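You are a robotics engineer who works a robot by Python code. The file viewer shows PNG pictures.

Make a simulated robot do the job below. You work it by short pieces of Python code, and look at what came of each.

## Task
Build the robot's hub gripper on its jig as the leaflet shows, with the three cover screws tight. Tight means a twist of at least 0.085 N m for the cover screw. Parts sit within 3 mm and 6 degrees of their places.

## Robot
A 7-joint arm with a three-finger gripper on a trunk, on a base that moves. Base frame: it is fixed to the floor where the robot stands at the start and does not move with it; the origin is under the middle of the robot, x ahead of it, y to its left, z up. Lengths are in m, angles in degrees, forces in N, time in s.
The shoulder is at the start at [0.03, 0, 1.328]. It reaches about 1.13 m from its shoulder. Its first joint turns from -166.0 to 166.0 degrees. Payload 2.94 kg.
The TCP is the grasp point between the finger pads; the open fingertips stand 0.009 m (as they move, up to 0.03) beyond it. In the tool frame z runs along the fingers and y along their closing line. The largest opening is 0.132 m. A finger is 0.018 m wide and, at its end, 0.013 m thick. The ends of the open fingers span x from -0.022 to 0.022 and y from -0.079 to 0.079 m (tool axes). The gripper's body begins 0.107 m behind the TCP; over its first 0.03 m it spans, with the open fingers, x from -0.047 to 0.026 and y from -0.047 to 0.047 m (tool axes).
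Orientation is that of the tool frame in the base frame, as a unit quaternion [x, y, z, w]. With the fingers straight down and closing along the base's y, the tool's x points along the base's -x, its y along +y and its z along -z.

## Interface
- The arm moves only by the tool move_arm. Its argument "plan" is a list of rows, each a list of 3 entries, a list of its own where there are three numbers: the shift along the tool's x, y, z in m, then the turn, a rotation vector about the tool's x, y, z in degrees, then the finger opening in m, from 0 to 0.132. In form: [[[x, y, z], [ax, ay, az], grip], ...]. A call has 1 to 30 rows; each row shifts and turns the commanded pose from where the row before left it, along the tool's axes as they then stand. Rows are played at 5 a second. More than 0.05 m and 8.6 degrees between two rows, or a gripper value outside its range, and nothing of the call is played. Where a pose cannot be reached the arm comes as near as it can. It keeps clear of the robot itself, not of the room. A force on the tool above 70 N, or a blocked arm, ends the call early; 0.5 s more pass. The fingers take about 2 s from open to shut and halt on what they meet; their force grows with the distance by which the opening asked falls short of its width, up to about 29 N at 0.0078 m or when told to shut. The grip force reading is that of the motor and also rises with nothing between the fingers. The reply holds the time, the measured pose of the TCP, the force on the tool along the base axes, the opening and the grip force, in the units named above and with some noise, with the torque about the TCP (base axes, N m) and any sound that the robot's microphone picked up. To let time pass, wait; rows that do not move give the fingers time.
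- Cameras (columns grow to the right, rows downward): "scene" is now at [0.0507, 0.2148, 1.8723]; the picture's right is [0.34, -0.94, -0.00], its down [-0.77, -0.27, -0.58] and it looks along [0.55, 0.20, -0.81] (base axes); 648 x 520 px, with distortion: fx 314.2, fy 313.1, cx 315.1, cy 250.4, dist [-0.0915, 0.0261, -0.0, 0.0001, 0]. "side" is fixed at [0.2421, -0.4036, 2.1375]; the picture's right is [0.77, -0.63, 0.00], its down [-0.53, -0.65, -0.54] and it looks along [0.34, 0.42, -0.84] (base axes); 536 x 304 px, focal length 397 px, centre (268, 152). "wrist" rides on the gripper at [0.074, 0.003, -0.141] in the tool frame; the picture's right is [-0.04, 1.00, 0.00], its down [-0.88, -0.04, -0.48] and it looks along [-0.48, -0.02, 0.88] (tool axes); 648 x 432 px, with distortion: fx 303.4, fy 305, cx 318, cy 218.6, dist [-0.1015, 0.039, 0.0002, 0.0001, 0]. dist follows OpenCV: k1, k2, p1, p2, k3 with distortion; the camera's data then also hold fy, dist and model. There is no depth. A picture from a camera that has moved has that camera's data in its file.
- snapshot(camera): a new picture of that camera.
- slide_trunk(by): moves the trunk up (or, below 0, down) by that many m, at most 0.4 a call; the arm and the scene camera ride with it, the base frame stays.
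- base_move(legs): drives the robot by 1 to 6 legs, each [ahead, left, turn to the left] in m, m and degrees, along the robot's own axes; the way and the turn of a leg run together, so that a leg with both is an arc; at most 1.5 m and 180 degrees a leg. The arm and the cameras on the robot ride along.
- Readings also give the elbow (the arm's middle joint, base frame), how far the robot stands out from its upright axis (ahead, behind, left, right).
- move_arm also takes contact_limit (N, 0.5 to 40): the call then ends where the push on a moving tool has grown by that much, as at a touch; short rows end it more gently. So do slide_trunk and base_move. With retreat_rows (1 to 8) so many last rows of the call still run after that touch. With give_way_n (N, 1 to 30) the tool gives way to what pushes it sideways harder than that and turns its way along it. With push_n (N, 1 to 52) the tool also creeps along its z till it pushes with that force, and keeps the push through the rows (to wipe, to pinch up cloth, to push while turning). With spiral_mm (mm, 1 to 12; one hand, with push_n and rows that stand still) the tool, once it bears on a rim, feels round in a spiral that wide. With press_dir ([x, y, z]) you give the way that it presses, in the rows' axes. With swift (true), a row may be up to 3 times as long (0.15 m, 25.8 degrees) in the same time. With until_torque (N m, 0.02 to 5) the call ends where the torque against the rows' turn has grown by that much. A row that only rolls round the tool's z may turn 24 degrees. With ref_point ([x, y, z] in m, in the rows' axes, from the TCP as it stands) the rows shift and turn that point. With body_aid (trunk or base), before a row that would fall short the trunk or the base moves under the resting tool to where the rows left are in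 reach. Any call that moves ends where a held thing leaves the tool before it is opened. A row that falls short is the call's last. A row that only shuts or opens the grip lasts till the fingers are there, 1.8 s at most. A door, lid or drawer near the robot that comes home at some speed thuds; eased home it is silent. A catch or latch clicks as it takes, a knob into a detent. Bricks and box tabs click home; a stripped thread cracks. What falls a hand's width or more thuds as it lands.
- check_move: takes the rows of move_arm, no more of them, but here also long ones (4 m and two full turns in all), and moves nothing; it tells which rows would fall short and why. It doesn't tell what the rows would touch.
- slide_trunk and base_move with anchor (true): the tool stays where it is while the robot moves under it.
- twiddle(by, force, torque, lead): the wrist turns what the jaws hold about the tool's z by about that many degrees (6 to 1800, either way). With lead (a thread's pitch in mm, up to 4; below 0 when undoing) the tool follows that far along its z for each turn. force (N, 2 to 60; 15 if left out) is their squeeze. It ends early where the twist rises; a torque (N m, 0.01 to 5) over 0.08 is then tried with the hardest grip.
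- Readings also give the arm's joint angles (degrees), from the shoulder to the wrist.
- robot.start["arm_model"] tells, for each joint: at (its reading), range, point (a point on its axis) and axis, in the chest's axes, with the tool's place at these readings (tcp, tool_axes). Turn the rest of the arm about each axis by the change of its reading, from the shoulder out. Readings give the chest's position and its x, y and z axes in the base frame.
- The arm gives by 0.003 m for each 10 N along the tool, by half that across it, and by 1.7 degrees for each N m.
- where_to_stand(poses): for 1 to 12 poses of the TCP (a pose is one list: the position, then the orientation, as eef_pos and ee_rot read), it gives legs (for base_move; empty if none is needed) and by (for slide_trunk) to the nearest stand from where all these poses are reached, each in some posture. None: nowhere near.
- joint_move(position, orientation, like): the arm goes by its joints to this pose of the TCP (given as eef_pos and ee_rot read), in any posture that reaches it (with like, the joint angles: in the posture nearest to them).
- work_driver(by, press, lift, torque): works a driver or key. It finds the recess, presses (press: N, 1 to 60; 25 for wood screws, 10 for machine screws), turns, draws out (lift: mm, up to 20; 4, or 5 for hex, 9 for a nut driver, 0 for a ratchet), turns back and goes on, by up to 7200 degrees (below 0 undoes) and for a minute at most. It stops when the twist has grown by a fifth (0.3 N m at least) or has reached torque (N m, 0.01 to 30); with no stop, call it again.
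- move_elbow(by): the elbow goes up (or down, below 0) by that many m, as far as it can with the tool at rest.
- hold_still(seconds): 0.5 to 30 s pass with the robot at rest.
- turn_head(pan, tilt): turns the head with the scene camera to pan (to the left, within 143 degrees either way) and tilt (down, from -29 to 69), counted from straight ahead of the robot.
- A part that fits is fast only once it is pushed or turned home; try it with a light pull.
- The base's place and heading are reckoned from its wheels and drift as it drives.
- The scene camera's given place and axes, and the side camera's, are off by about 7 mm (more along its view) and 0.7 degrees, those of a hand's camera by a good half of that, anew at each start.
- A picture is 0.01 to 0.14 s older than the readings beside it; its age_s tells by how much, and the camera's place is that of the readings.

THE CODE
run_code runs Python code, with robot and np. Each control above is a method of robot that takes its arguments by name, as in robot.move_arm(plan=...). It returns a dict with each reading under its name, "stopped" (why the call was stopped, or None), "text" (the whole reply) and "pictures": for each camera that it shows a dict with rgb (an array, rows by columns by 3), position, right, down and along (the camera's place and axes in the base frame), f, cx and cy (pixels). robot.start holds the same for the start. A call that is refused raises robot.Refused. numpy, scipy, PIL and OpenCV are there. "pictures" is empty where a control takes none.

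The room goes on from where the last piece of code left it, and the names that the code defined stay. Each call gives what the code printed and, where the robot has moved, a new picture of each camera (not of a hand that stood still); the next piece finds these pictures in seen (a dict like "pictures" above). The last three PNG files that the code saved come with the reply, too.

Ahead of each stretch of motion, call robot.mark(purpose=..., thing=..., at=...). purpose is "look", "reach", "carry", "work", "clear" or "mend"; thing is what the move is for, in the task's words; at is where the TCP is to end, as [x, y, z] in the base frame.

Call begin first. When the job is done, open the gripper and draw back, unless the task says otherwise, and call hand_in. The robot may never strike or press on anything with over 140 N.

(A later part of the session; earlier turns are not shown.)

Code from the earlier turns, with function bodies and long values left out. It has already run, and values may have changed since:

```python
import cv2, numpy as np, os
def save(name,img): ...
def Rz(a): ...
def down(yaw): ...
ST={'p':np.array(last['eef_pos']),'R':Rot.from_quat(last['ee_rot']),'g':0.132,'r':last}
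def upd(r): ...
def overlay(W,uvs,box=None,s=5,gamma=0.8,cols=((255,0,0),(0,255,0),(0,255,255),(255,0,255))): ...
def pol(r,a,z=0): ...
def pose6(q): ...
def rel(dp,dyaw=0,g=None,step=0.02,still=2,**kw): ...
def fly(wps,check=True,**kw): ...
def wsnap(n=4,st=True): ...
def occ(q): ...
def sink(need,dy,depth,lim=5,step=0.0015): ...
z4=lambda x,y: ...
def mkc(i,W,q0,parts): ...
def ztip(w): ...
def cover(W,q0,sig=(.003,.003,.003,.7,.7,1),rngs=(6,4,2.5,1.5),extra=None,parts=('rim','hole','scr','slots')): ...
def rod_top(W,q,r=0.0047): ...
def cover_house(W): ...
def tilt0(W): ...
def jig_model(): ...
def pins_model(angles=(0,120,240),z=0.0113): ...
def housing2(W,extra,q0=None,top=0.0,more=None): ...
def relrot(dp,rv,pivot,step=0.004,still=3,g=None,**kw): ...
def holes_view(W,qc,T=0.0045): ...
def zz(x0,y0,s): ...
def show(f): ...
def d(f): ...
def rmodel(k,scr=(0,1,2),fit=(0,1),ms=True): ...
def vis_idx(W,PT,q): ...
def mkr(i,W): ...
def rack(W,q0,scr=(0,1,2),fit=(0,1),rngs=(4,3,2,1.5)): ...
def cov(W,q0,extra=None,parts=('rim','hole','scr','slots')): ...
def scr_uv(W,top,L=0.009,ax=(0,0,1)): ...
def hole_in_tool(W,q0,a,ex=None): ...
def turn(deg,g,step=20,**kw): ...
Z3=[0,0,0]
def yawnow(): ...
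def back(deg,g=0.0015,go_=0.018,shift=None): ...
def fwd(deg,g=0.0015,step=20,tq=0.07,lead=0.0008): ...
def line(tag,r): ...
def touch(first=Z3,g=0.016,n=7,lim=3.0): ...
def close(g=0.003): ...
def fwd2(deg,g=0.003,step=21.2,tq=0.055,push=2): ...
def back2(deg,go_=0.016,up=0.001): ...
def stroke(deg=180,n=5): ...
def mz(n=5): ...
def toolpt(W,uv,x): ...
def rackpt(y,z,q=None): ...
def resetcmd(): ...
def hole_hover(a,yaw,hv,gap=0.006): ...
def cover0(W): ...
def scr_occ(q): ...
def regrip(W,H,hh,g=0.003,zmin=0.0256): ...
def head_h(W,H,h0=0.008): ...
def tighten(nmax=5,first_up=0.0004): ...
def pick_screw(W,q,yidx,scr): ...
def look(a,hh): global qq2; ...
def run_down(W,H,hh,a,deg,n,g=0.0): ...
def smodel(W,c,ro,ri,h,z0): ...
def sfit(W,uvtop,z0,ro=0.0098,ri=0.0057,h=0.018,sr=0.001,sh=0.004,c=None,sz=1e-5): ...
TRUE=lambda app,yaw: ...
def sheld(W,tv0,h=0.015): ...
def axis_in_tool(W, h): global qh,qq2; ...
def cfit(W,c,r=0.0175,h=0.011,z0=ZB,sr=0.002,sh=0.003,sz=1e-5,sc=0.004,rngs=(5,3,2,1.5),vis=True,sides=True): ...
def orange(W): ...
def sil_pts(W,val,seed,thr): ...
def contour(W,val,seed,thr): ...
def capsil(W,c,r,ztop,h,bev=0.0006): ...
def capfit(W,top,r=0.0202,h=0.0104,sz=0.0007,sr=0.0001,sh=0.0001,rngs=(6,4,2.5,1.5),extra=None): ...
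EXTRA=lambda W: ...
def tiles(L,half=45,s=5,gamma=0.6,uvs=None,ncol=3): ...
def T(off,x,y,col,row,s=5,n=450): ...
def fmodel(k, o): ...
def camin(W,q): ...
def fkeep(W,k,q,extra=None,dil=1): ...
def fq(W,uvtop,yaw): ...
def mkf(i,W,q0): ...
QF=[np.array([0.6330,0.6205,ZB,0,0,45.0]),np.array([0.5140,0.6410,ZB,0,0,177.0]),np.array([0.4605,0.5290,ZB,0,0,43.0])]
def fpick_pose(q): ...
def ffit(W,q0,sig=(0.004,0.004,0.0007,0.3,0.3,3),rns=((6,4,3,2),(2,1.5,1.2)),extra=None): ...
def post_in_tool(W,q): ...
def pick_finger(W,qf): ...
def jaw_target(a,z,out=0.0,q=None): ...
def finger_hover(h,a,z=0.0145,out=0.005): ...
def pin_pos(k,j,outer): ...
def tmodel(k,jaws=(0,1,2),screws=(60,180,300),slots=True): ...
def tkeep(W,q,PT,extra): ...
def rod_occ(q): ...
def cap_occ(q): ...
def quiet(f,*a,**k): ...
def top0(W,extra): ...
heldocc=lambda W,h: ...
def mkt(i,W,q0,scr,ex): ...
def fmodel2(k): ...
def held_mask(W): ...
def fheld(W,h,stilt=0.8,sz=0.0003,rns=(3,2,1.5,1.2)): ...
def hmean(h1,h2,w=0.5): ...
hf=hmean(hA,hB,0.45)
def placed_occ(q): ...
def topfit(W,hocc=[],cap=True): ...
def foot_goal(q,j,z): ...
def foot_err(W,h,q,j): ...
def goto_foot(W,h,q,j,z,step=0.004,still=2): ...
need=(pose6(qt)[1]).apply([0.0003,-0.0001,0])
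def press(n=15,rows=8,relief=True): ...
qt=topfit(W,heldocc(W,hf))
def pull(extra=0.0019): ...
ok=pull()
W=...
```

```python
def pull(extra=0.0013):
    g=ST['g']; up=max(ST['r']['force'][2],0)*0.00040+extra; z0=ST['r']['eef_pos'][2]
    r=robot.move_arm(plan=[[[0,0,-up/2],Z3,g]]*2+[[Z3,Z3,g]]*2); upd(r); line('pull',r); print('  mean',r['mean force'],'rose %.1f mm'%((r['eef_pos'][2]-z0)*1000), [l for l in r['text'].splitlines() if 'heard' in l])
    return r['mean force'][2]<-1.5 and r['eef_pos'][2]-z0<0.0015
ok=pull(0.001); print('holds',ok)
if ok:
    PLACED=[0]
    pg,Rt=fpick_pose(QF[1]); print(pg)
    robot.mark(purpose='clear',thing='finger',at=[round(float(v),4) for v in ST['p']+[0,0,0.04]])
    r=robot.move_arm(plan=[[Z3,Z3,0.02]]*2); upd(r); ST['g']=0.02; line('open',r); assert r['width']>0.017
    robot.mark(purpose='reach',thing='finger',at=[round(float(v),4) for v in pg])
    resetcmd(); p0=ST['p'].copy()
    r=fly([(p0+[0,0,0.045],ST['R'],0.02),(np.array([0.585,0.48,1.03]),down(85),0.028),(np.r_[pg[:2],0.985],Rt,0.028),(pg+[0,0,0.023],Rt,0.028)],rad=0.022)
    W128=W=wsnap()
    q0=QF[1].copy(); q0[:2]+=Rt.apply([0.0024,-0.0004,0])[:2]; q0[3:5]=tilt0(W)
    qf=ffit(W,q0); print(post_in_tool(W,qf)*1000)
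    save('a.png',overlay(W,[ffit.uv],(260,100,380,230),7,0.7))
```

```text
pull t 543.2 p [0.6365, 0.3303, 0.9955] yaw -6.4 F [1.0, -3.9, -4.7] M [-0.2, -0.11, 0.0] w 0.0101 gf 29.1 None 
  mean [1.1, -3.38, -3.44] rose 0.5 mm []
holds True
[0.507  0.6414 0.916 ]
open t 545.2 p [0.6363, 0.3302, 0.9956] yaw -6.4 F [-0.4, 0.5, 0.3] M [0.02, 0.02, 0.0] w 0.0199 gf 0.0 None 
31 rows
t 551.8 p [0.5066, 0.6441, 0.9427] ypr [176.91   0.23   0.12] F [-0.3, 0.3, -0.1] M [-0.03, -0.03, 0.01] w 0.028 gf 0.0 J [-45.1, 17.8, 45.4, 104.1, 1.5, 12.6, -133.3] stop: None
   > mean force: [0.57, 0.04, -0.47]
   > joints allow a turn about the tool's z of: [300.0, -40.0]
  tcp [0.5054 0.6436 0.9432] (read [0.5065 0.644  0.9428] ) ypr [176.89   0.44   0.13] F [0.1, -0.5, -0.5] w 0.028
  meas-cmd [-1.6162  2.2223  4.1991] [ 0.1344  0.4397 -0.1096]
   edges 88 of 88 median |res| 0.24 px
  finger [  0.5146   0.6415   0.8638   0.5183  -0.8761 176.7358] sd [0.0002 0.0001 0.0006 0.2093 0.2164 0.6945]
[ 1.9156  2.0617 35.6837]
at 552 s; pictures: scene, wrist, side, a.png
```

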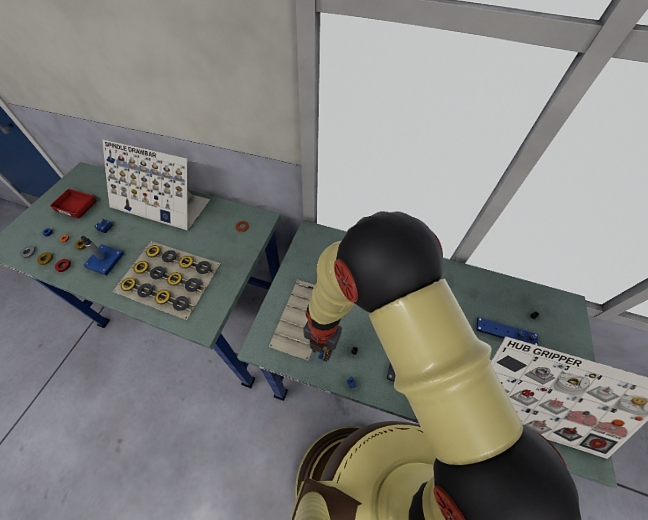

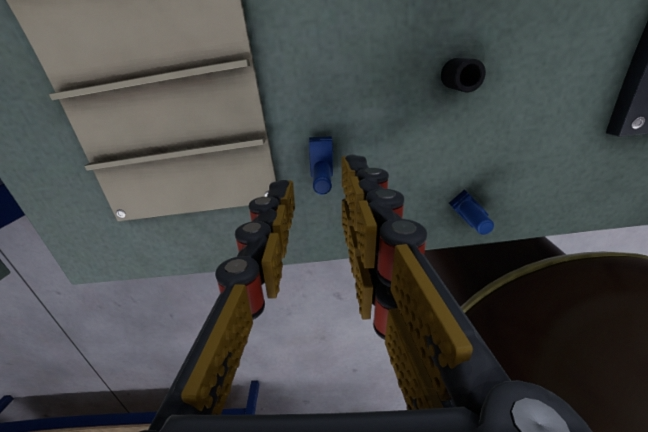

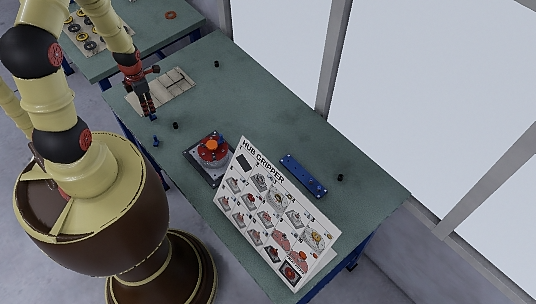

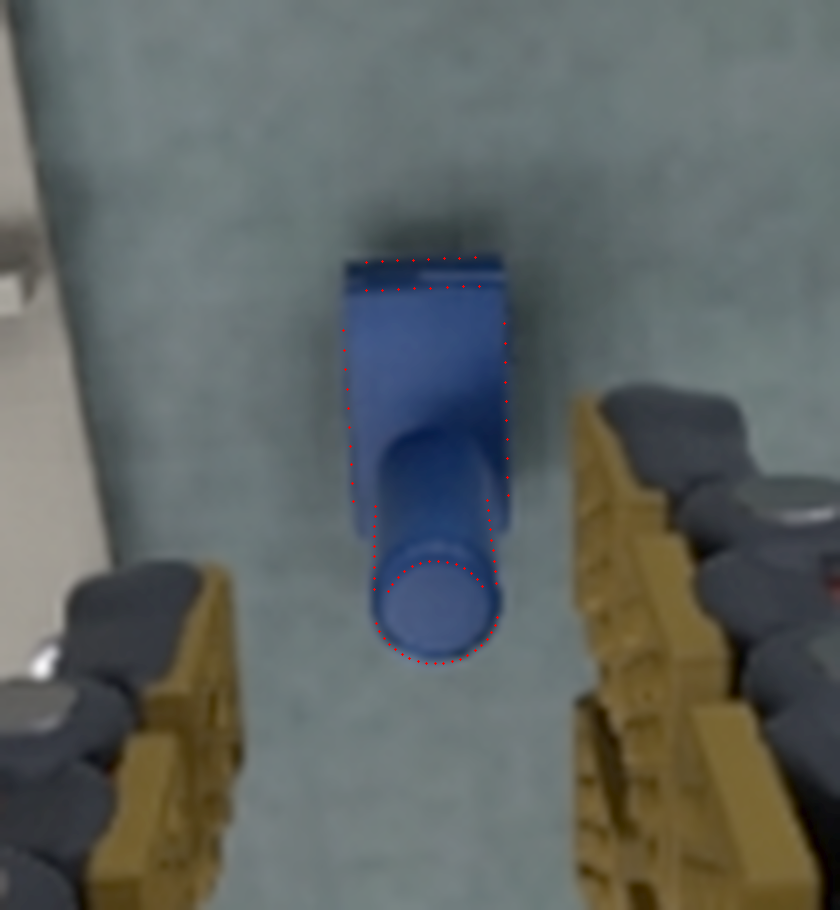

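```python
TP=np.array([0.0024,-0.0001,0.0090]); resetcmd()
W129,qf2,hf=pick_finger(W128,qf)
hf=fheld(W129,(hf[0],hf[1]),stilt=1.5)
save('a.png',overlay(W129,[fheld.uv],(290,138,345,220),11,0.6))
```

```text
t 553.5 p [0.5088, 0.6414, 0.9147] ypr [176.91   0.34   0.01] F [-0.3, 0.4, 0.4] M [0.0, -0.01, -0.03] w 0.0208 gf 0.0 J [-44.6, 21.0, 46.8, 101.9, 1.8, 10.2, -134.1] stop: None
   > joints allow a turn about the tool's z of: [310.0, -40.0]
  tcp [0.5081 0.6393 0.9156] (read [0.5088 0.6413 0.915 ] ) ypr [176.96   0.26   0.08] F [0.2, -0.3, -0.5] w 0.0208
  meas-cmd [ 3.5264 -2.264  -0.9548] [-0.0579 -0.176   0.0703]
   edges 89 of 90 median |res| 0.19 px
  finger [  0.5165   0.6405   0.8647   0.5106  -0.7633 176.2366] sd [0.0002 0.0001 0.0005 0.1881 0.221  0.5869]
left [-1.6621 -1.2769 -1.8677]
t 555.8 p [0.5083, 0.6414, 0.917] ypr [176.91  -0.     0.11] F [-0.5, 0.2, 0.7] M [0.0, 0.03, 0.01] w 0.0104 gf 29.0 J [-45.0, 20.8, 46.9, 102.2, 0.5, 9.6, -132.5] stop: None
   > mean force: [0.34, 0.17, -0.32]
   > joints allow a turn about the tool's z of: [310.0, -40.0]
  tcp [0.5059 0.6409 0.9148] (read [0.5083 0.6414 0.917 ] ) ypr [176.92  -0.11   0.2 ] F [-0.4, -1.2, -0.1] w 0.0104
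  meas-cmd [ 2.943  -1.986  -1.7458] [ 0.0621 -0.553   0.0321]
   edges 42 of 45 median |res| 0.14 px
  finger [  0.514    0.6405   0.8649   1.0245   3.0526 174.7746] sd [0.0002 0.0002 0.0006 0.5339 0.3001 1.2644]
post top [3.4939 0.3565 5.7836] foot [ 8.0286  0.1157 49.9063] rel [1.0245 3.0526 0.    ]
   edges 50 of 51 median |res| 0.13 px
  held foot [ 8.0425  0.0764 49.8142] axis lean x,y (deg) [-3.3114 -0.8089] yaw in hand -2.4473483718676934 post top [3.5923 0.3964 5.6834] sd [0.4889 0.2656 0.8267]
at 556 s; pictures: scene, wrist, side, a.png
```

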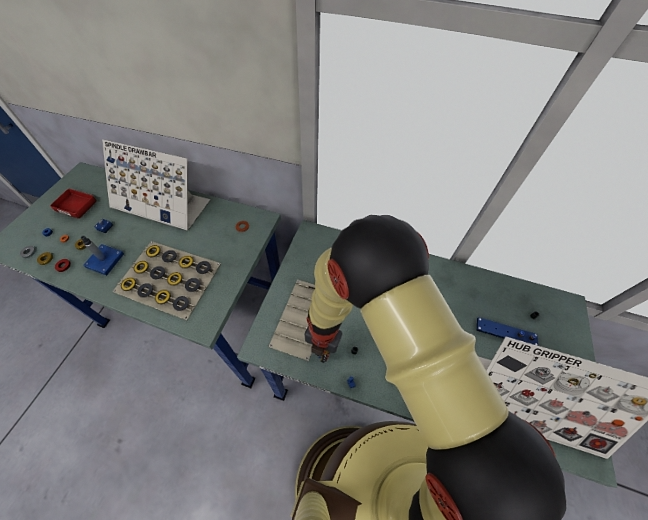

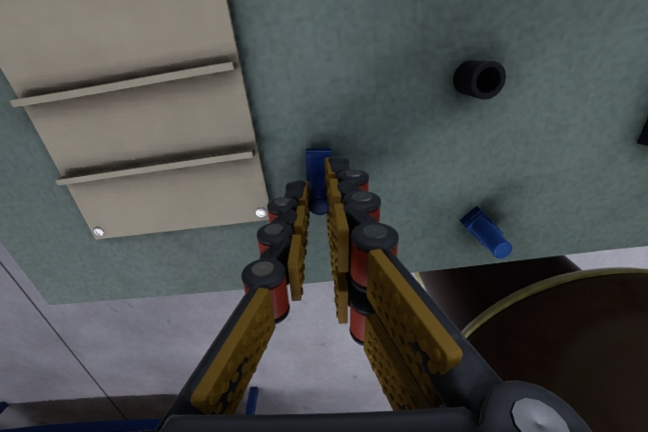

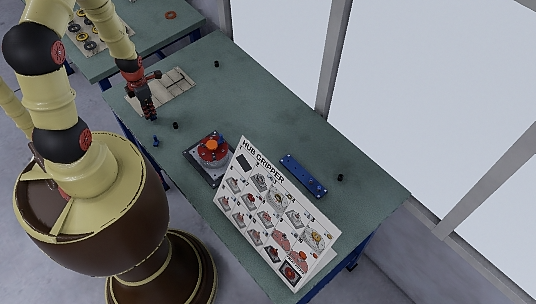

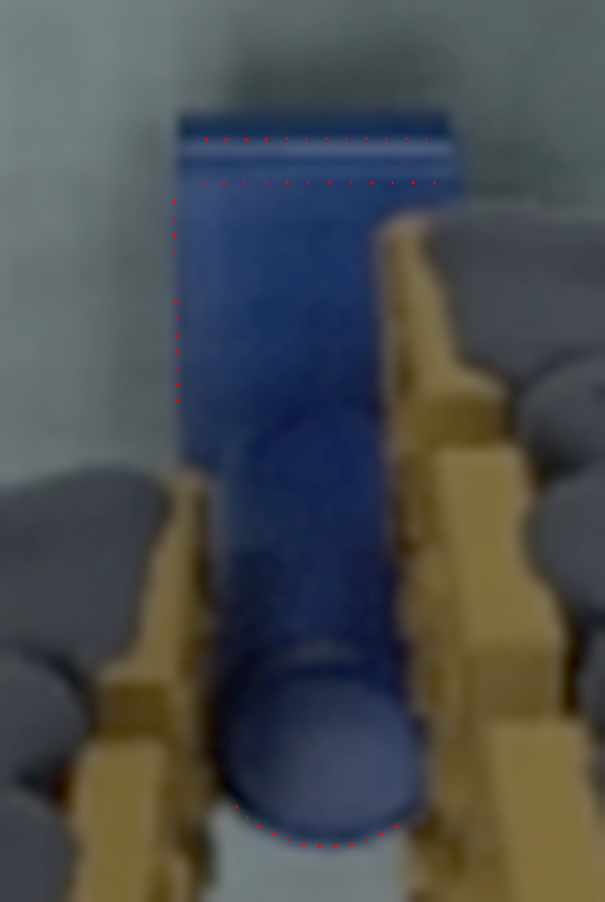

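```python
def upright_h(p,yaw_in): return (np.array(p),down(0).inv()*Rz(yaw_in))
h0=upright_h([0.0100,0.0,0.0515],-2.4)
hf=fheld(W129,h0,stilt=1.0,sz=0.0005,rns=(1.5,1.2,1.2))
save('a.png',overlay(W129,[fheld.uv],(290,138,345,220),11,0.6))
```

```text
edges 54 of 54 median |res| 0.11 px
  held foot [ 9.381   0.0749 51.217 ] axis lean x,y (deg) [-0.1649 -0.7925] yaw in hand -2.5267950083525044 post top [2.5139 0.3721 7.397 ] sd [0.4473 0.3192 0.7158]
at 556 s; pictures: a.png
```

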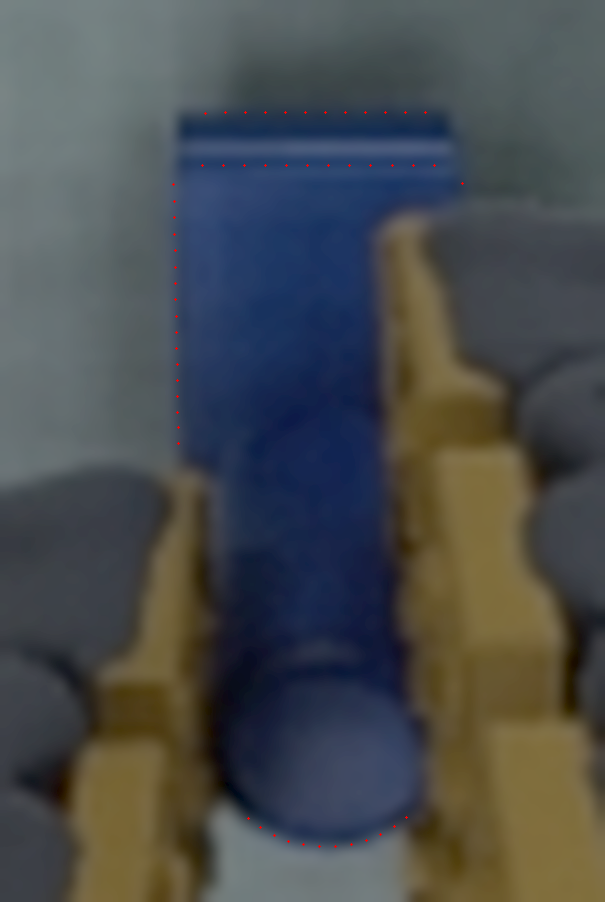

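```python
ph,Rt=finger_hover(hf,120,out=0.004); print(ph)
robot.mark(purpose='carry',thing='finger',at=[round(float(v),4) for v in ph-pol(0.0047,121.5,0.0132)])
p0=ST['p'].copy(); g=0.0
r=fly([(p0+[0,0,0.06],ST['R'],g),(np.array([0.545,0.46,1.025]),down(140),g),(np.r_[ph[:2],1.032],Rt,g),(ph,Rt,g)],rad=0.022)
W130=W=wsnap()
hB=fheld(W,hf,stilt=1.0,rns=(1.5,1.2,1.2))
qt=topfit(W,heldocc(W,hf)); foot_err(W,hf,qt,1)
save('a.png',overlay(W,[topfit.uv,fheld.uv],(225,0,415,220),5,0.7))
save('b.png',np.hstack([overlay(W129,[],(290,138,345,220),11,0.6),overlay(W,[],(290,138,345,220),11,0.6)]))
```

```text
[0.5706 0.3687 1.0051]
15 rows
t 559.4 p [0.571, 0.3705, 1.0064] ypr [123.95   0.2    0.11] F [0.2, 0.5, 0.0] M [0.01, 0.0, -0.01] w 0.0103 gf 28.9 J [-3.9, 5.0, 44.7, 116.1, 0.9, 14.2, -120.9] stop: None
   > mean force: [-0.21, -0.42, -0.14]
   > joints allow a turn about the tool's z of: [290.0, -50.0]
  tcp [0.5694 0.3703 1.006 ] (read [0.5714 0.3705 1.0065] ) ypr [123.92   0.23   0.13] F [0.0, 0.9, 0.6] w 0.0103
  meas-cmd [ 0.9673 -0.3894 -0.5145] [ 0.1945 -0.3219 -0.0242]
   edges 52 of 52 median |res| 0.18 px
  held foot [ 9.2735  0.5401 51.2973] axis lean x,y (deg) [-0.0886 -0.0454] yaw in hand -1.8249619019114764 post top [2.3448 0.3519 7.4864] sd [0.3382 0.4497 0.8002]
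  top [ 0.596   0.3274  0.9392  0.049  -0.457   1.5887] edges 182 vs flange [-0.0937  0.1609  0.1082]
  foot in jaw frame (mm) [ 6.1143  0.0406 15.7031] turn [-0.2417 -0.6291 -0.2001]
at 560 s; pictures: scene, wrist, side, a.png, b.png
```

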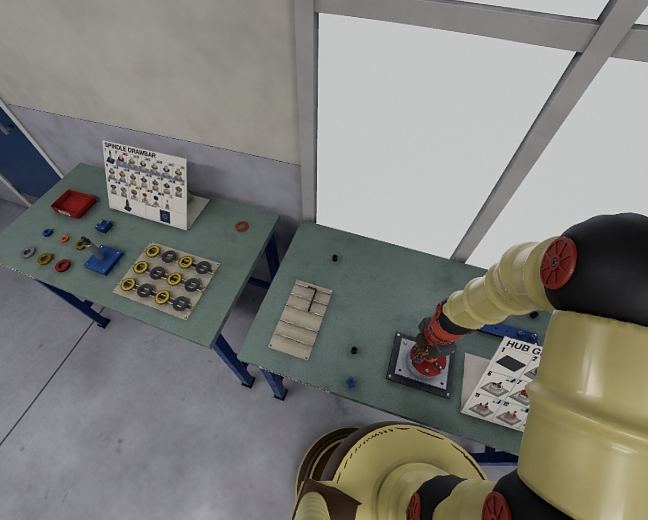

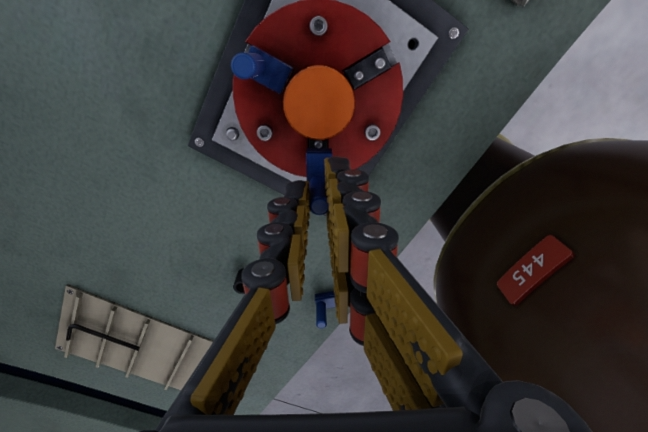

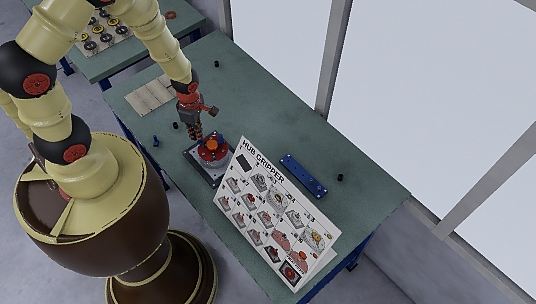

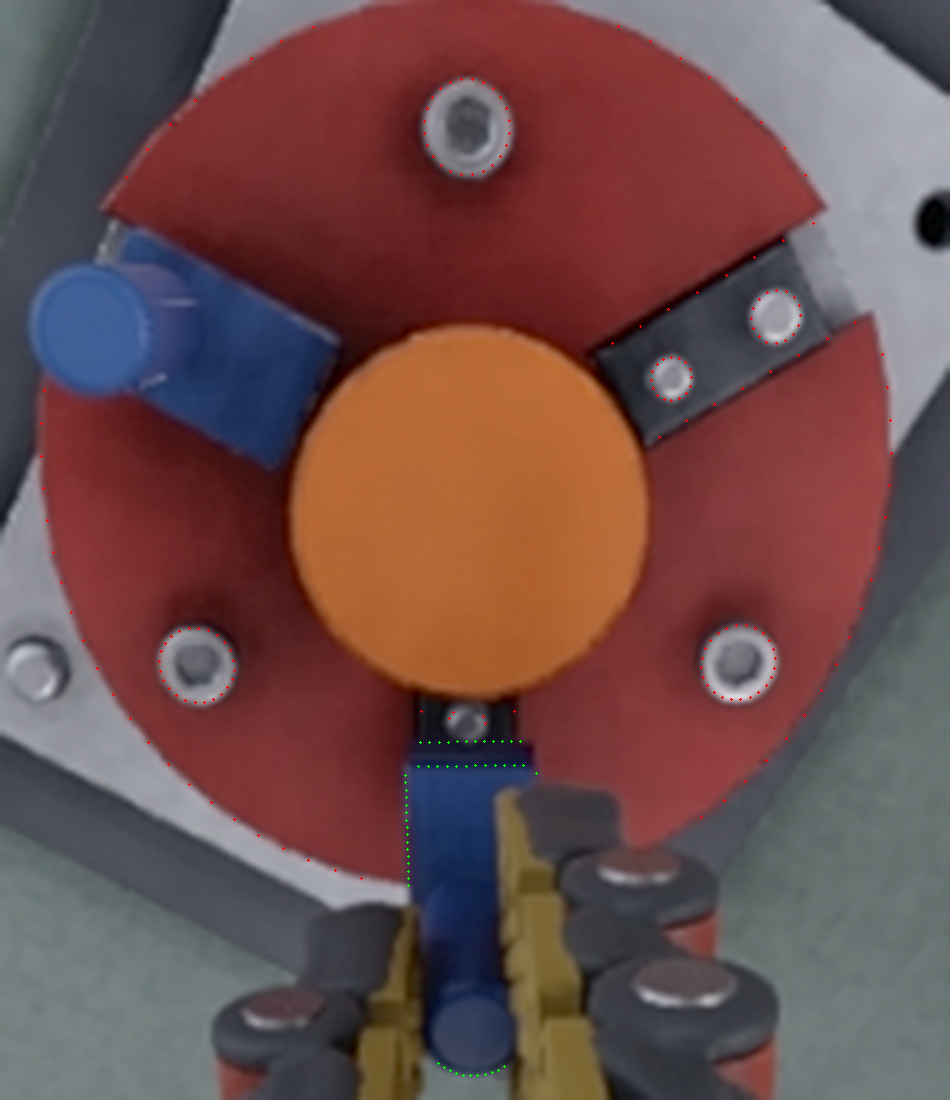

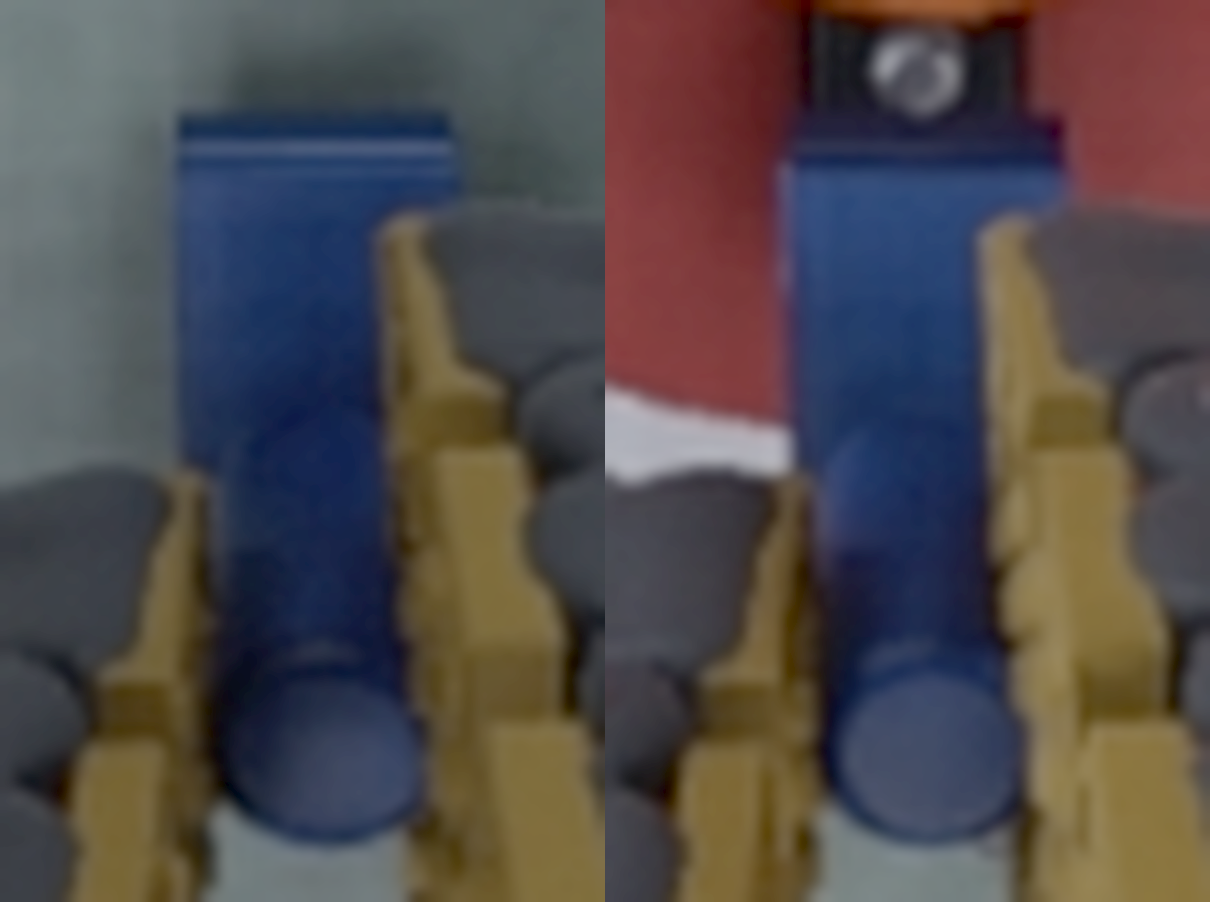

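```python
hf=hmean(hf,hB,0.5)
r=goto_foot(W,hf,qt,1,0.0114)
W131=W=wsnap(); qt=topfit(W,heldocc(W,hf)); e,er=foot_err(W,hf,qt,1)
```

```text
t 561.3 p [0.5736, 0.3639, 1.001] ypr [123.38  -0.04  -0.41] F [0.2, 0.2, 0.4] M [0.04, -0.03, 0.0] w 0.0103 gf 28.7 J [-3.3, 5.8, 45.0, 115.5, -1.3, 13.4, -118.8] stop: None
   > mean force: [0.17, 0.26, 0.2]
   > joints allow a turn about the tool's z of: [290.0, -50.0]
  tcp [0.573  0.3628 1.0004] (read [0.5735 0.3639 1.001 ] ) ypr [123.44  -0.08  -0.48] F [0.7, 0.0, 0.4] w 0.0103
  meas-cmd [ 1.4353 -3.2395 -1.7654] [ 0.0061 -0.2254 -0.3462]
  top [ 0.5973  0.3255  0.9396  0.0417 -0.4642  1.5695] edges 178 vs flange [-0.2596  0.3512  0.1573]
  foot in jaw frame (mm) [-0.4462  1.5076  9.7997] turn [ 0.1843  0.1013 -0.3018]
at 562 s; pictures: scene, wrist, side
```

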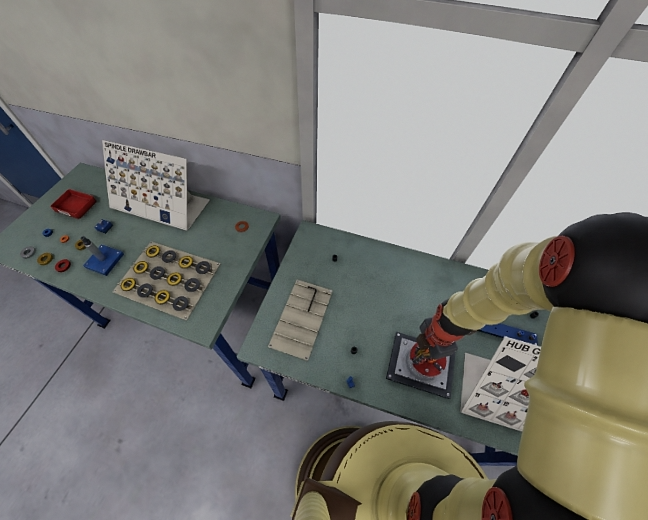

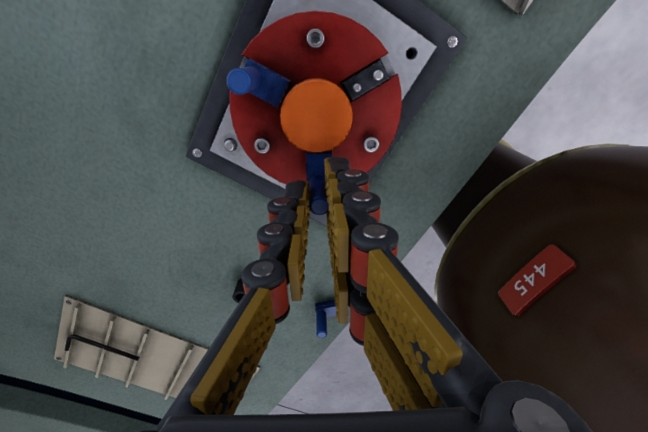

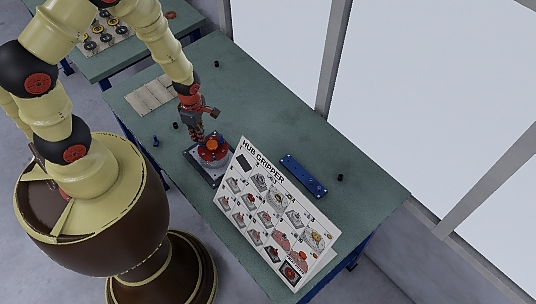

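```python
Rj=foot_goal(qt,1,0)[1]
need=Rj.apply([0.0005,-0.0011,0]); need[2]=0
r=rel(need,still=1)
W132=W=wsnap(); qt=topfit(W,heldocc(W,hf)); e,er=foot_err(W,hf,qt,1)
need=Rj.apply([0.0002-e[0],0.0001-e[1],0])*0.7; need[2]=0
r=sink(need,0,0.0105,lim=4,step=0.0012)
W133=W=wsnap(); qt=topfit(W,heldocc(W,hf)); e,er=foot_err(W,hf,qt,1); print(ST['r']['mean force'])
```

```text
t 562.3 p [0.5737, 0.365, 1.0002] ypr [123.38   0.02  -0.51] F [0.3, -0.4, 0.1] M [0.01, 0.04, 0.02] w 0.0103 gf 28.4 J [-3.5, 5.9, 44.9, 115.4, -1.5, 13.7, -118.5] stop: None
   > joints allow a turn about the tool's z of: [290.0, -50.0]
  tcp [0.5736 0.3648 1.0009] (read [0.5738 0.365  1.0002] ) ypr [123.42   0.09  -0.42] F [0.6, -0.2, -0.4] w 0.0103
  meas-cmd [ 1.3694 -2.1818 -1.2803] [ 0.0655 -0.0531 -0.3702]
  top [ 0.5969  0.3266  0.9397  0.0277 -0.4377  1.5553] edges 178 vs flange [-0.117   0.1895  0.18  ]
  foot in jaw frame (mm) [-0.0991  0.246  10.1595] turn [ 0.2701 -0.0377 -0.3118]
t 565.1 p [0.5735, 0.3661, 0.9937] ypr [123.38   0.22  -0.4 ] F [-0.4, 0.0, -1.3] M [0.01, 0.04, 0.03] w 0.0103 gf 29.2 J [-3.7, 6.7, 45.4, 114.9, -1.4, 12.9, -118.3] stop: stopped in row 9: the force on the tool changed by as much as was asked; the commanded pose now lies on the row's line, as far along as the tool got
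   > joints allow a turn about the tool's z of: [290.0, -50.0]
   > heard: snap
   > stopped in row 9: the force on the tool changed by as much as was asked; the commanded pose now lies on the row's line, as far along as the tool got
  tcp [0.5726 0.3665 0.9938] (read [0.5735 0.3659 0.9938] ) ypr [123.43   0.18  -0.35] F [-0.7, 0.1, -1.3] w 0.0103
  meas-cmd [ 0.4868 -0.7401  0.1414] [ 0.1326  0.0328 -0.3648]
  top [ 0.5963  0.327   0.9392  0.0438 -0.4423  1.5527] edges 177 vs flange [-0.0933  0.1307  0.0698]
  foot in jaw frame (mm) [ 1.2757 -0.092   3.5747] turn [ 0.3204 -0.1285 -0.3039]
[-0.63, -0.09, -1.65]
at 566 s; pictures: scene, wrist, side
```

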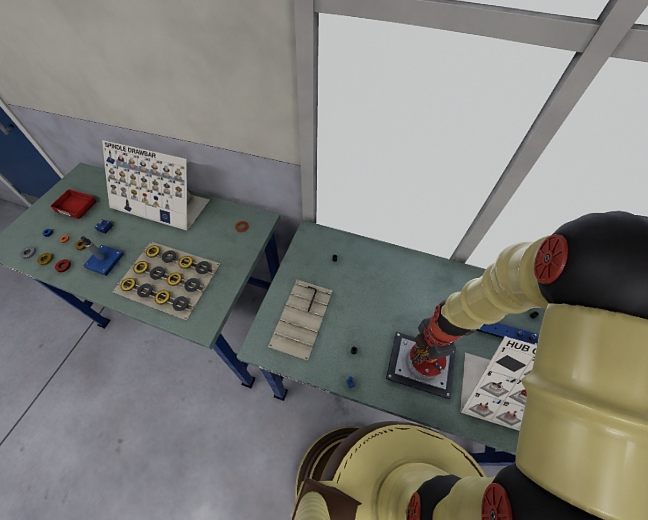

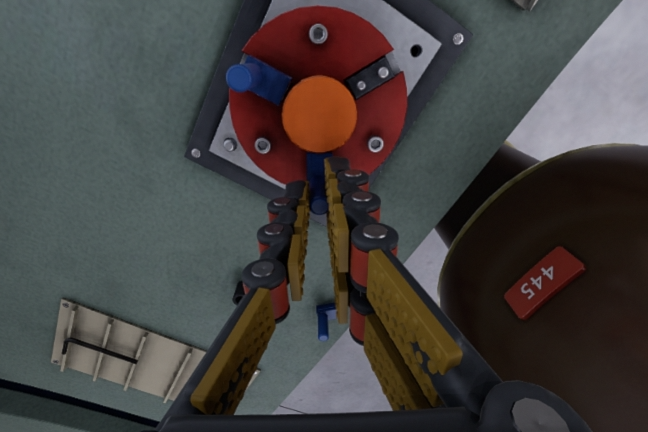

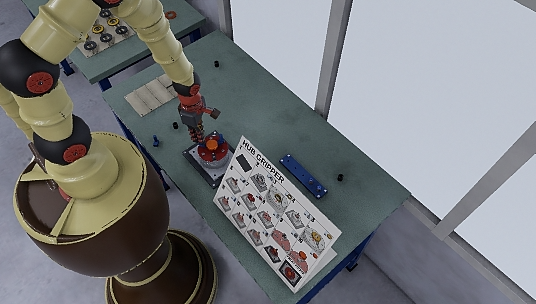

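```python
robot.mark(purpose='work',thing='finger',at=[round(float(v),4) for v in ST['p']-[0,0,0.002]])
r=press(15,rows=6,relief=False)
W134=W=wsnap(); qt=topfit(W,heldocc(W,hf)); e,er=foot_err(W,hf,qt,1)
ok=pull(); print('holds',ok)
save('b.png',np.hstack([overlay(W130,[],(290,138,345,220),11,0.6),overlay(W,[],(290,138,345,220),11,0.6)]))
```

```text
press t 567.0 p [0.5737, 0.3659, 0.9936] yaw 123.4 F [-4.1, 1.5, 14.9] M [0.04, 0.12, 0.02] w 0.0103 gf 28.8 None 
['mean force: [-3.11, 1.09, 14.21]']
  tcp [0.5726 0.3672 0.9944] (read [0.5737 0.3658 0.9936] ) ypr [123.41   0.2   -0.38] F [-3.2, 0.8, 13.6] w 0.0103
  meas-cmd [ 0.4508 -0.0031  0.7232] [ 0.1015  0.056  -0.384 ]
  top [ 0.5961  0.3277  0.94    0.0218 -0.4746  1.4937] edges 177 vs flange [-0.198   0.2115 -0.0166]
  foot in jaw frame (mm) [ 1.1852 -0.1537  3.3358] turn [ 0.3728 -0.1494 -0.264 ]
pull t 568.4 p [0.5733, 0.366, 0.994] yaw 123.4 F [1.5, 0.3, -4.0] M [0.08, -0.05, 0.03] w 0.0103 gf 29.2 None 
  mean [0.62, -0.53, -3.29] rose 0.4 mm []
holds True
at 568 s; pictures: scene, wrist, side, b.png
```

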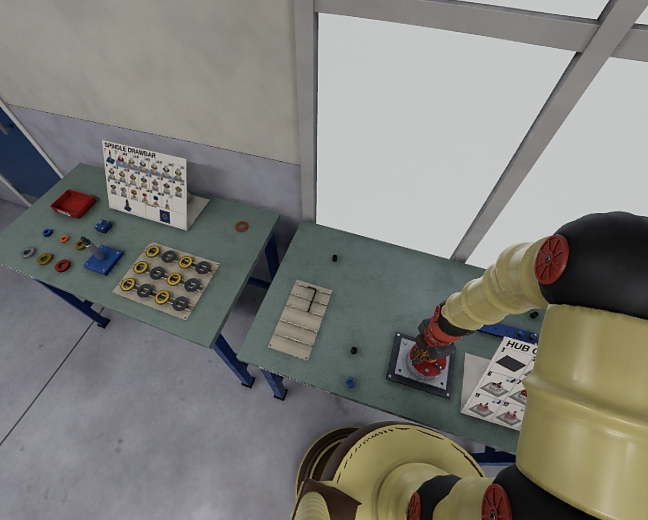

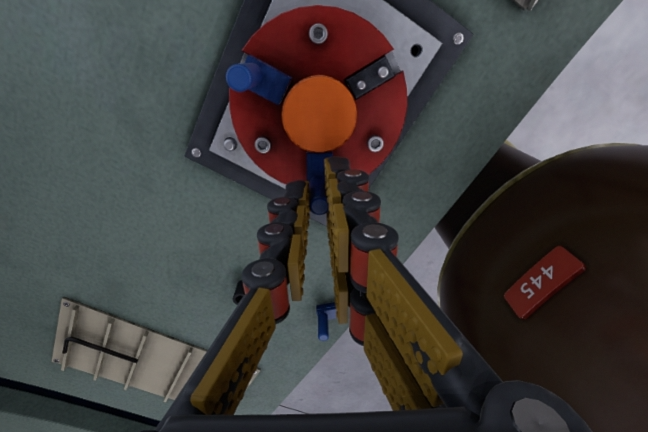

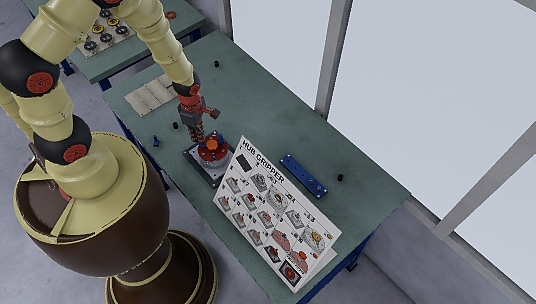

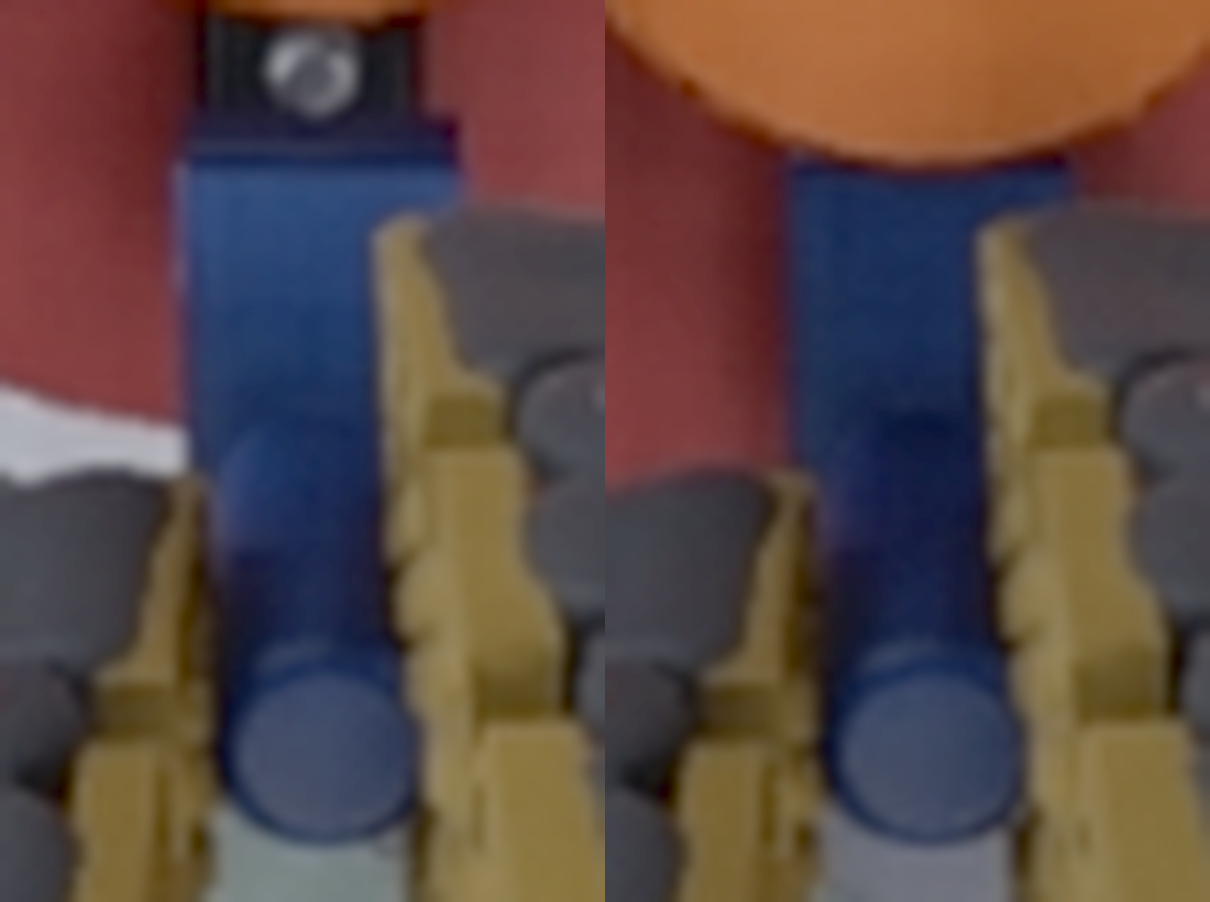

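```python
PLACED=[0,1]
pg,Rt=fpick_pose(QF[2]); print(pg)
robot.mark(purpose='clear',thing='finger',at=[round(float(v),4) for v in ST['p']+[0,0,0.04]])
r=robot.move_arm(plan=[[Z3,Z3,0.02]]*2); upd(r); ST['g']=0.02; line('open',r); assert r['width']>0.017
robot.mark(purpose='reach',thing='finger',at=[round(float(v),4) for v in pg])
resetcmd(); p0=ST['p'].copy()
r=fly([(p0+[0,0,0.047],ST['R'],0.02),(np.array([0.51,0.46,1.02]),down(75),0.028),(np.r_[pg[:2],0.985],Rt,0.028),(pg+[0,0,0.023],Rt,0.028)],rad=0.022)
W135=W=wsnap()
q0=QF[2].copy(); q0[:2]+=Rt.apply([0.0024,-0.0004,0])[:2]; q0[3:5]=tilt0(W)
qf=ffit(W,q0); print(post_in_tool(W,qf)*1000)
save('a.png',overlay(W,[ffit.uv],(260,100,380,230),7,0.7))
```

```text
[0.4656 0.5338 0.9165]
open t 569.9 p [0.5728, 0.3673, 0.9944] yaw 123.4 F [0.1, 0.2, 1.0] M [0.01, 0.0, 0.01] w 0.02 gf 0.1 None 
18 rows
t 573.6 p [0.4655, 0.533, 0.941] ypr [43.18 -0.15 -0.06] F [-0.7, 0.5, 0.6] M [0.0, -0.03, 0.04] w 0.0281 gf 0.1 J [-36.6, 9.7, 51.6, 116.3, -1.5, 2.1, -5.0] stop: None
   > mean force: [-0.03, 0.23, -0.12]
   > joints allow a turn about the tool's z of: [340.0, -330.0]
  tcp [0.4642 0.5333 0.9412] (read [0.466  0.5331 0.9409] ) ypr [43.22 -0.07 -0.02] F [-0.4, 0.7, 0.5] w 0.0281
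  meas-cmd [-1.4225 -0.4265  1.6624] [-0.022  -0.074   0.2214]
   edges 84 of 84 median |res| 0.17 px
  finger [ 0.4595  0.5247  0.8638 -0.5325 -0.2313 44.4874] sd [0.0002 0.0001 0.0005 0.2188 0.2154 0.6846]
[ 2.2088 -2.4728 33.6044]
at 575 s; pictures: scene, wrist, side, a.png
```

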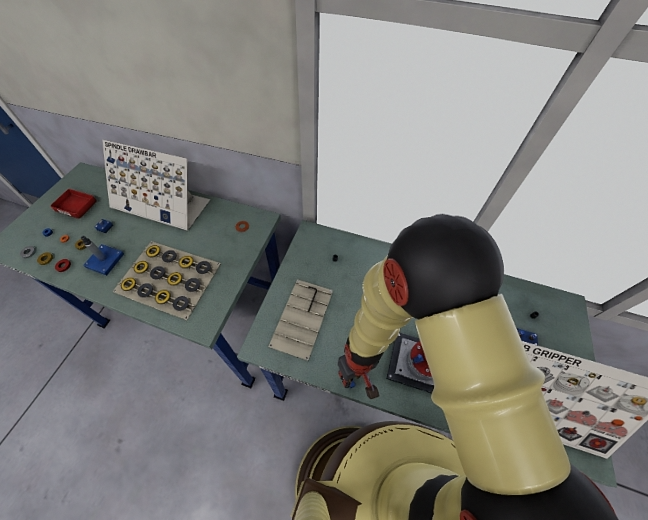

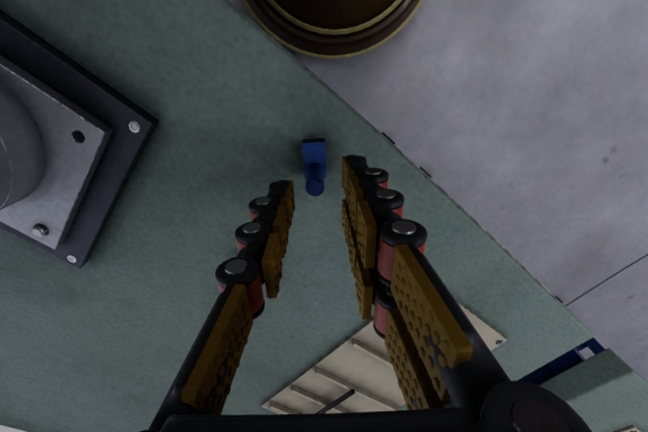

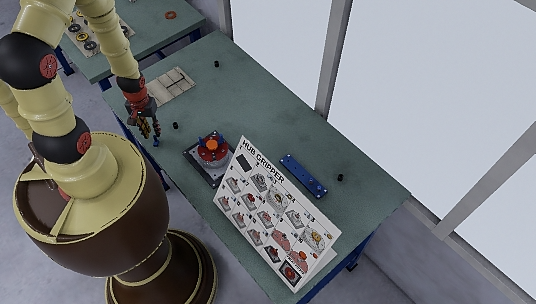

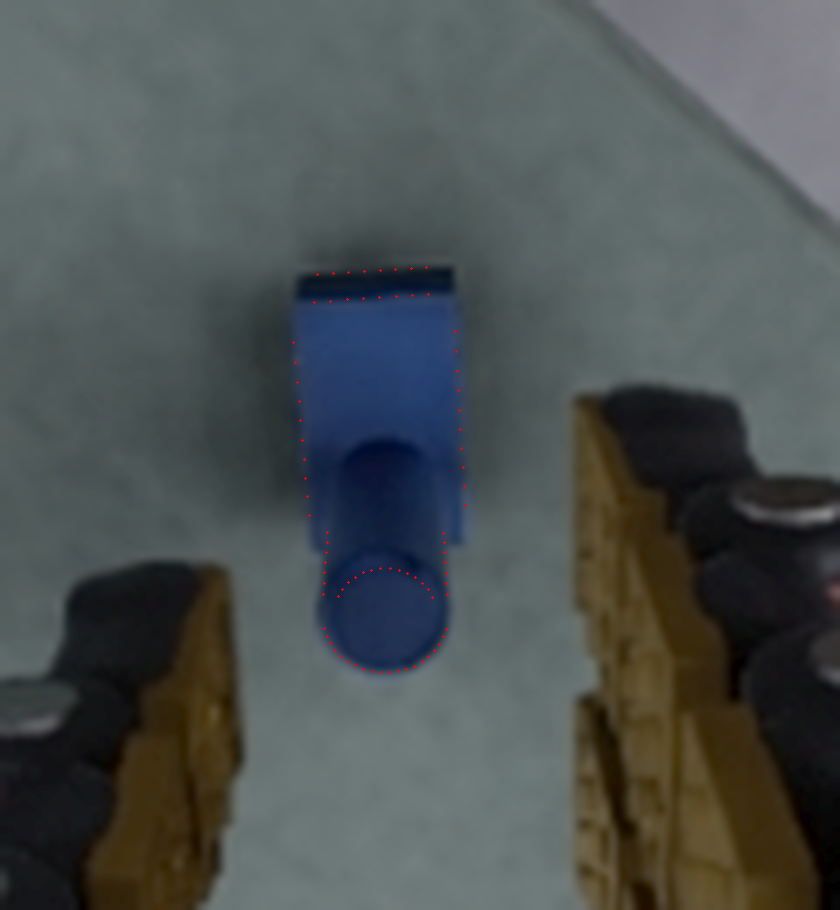

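```python
TP=np.array([0.0024,-0.0001,0.0098]); resetcmd()
print(robot.check_move(plan=[[[0,-0.0024,0.024],Z3,0.021]])['text'])
W136,qf2,hf=pick_finger(W135,qf)
hf=fheld(W136,hf,stilt=1.0,rns=(1.5,1.2,1.2))
save('a.png',overlay(W136,[fheld.uv],(290,138,345,220),11,0.6))
```

```text
every row is in reach
t 575.6 p [0.4672, 0.5323, 0.9167] ypr [43.18  0.11 -0.04] F [0.3, 0.3, -0.9] M [-0.01, -0.03, -0.06] w 0.0208 gf 0.0 J [-36.1, 12.5, 54.0, 113.0, -2.8, 0.4, -4.2] stop: None
   > joints allow a turn about the tool's z of: [340.0, -330.0]
  tcp [0.4684 0.5324 0.9184] (read [0.4676 0.5312 0.9179] ) ypr [43.21 -0.02 -0.1 ] F [-0.1, 0.0, -0.2] w 0.0208
  meas-cmd [2.3789 0.69   1.075 ] [-0.0822  0.0572 -0.0164]
   edges 90 of 90 median |res| 0.19 px
  finger [ 0.4608  0.526   0.8639 -0.5381 -0.0266 42.7951] sd [0.0001 0.0001 0.0005 0.2038 0.2063 0.6358]
left [0.2998 0.8625 0.952 ]
t 578.3 p [0.4677, 0.5315, 0.9174] ypr [43.18 -0.11  0.04] F [0.7, -0.6, 1.5] M [0.0, 0.0, -0.01] w 0.0105 gf 29.2 J [-36.1, 11.7, 55.1, 112.4, -3.3, 0.5, -3.8] stop: None
   > mean force: [0.09, -0.22, 1.24]
   > joints allow a turn about the tool's z of: [340.0, -330.0]
  tcp [0.4683 0.5325 0.918 ] (read [0.4677 0.5315 0.9173] ) ypr [43.29 -0.15  0.04] F [0.2, 0.0, 1.3] w 0.0099
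  meas-cmd [2.9095 0.1014 0.6265] [ 0.0616 -0.0722  0.0731]
   edges 46 of 46 median |res| 0.13 px
  finger [ 0.4611  0.5256  0.8637 -0.5774  1.4101 48.2919] sd [0.0002 0.0002 0.0006 0.3687 0.3929 0.9816]
post top [ 1.9225  0.1587 10.6443] foot [10.0828  0.0203 54.2428] rel [-0.5774  1.4101  0.    ]
   edges 55 of 55 median |res| 0.12 px
  held foot [10.0648 -0.0483 54.2604] axis lean x,y (deg) [1.5325 0.5671] yaw in hand 4.844022527171661 post top [ 1.9206  0.109  10.659 ] sd [0.41   0.3807 0.6571]
at 579 s; pictures: scene, wrist, side, a.png
```

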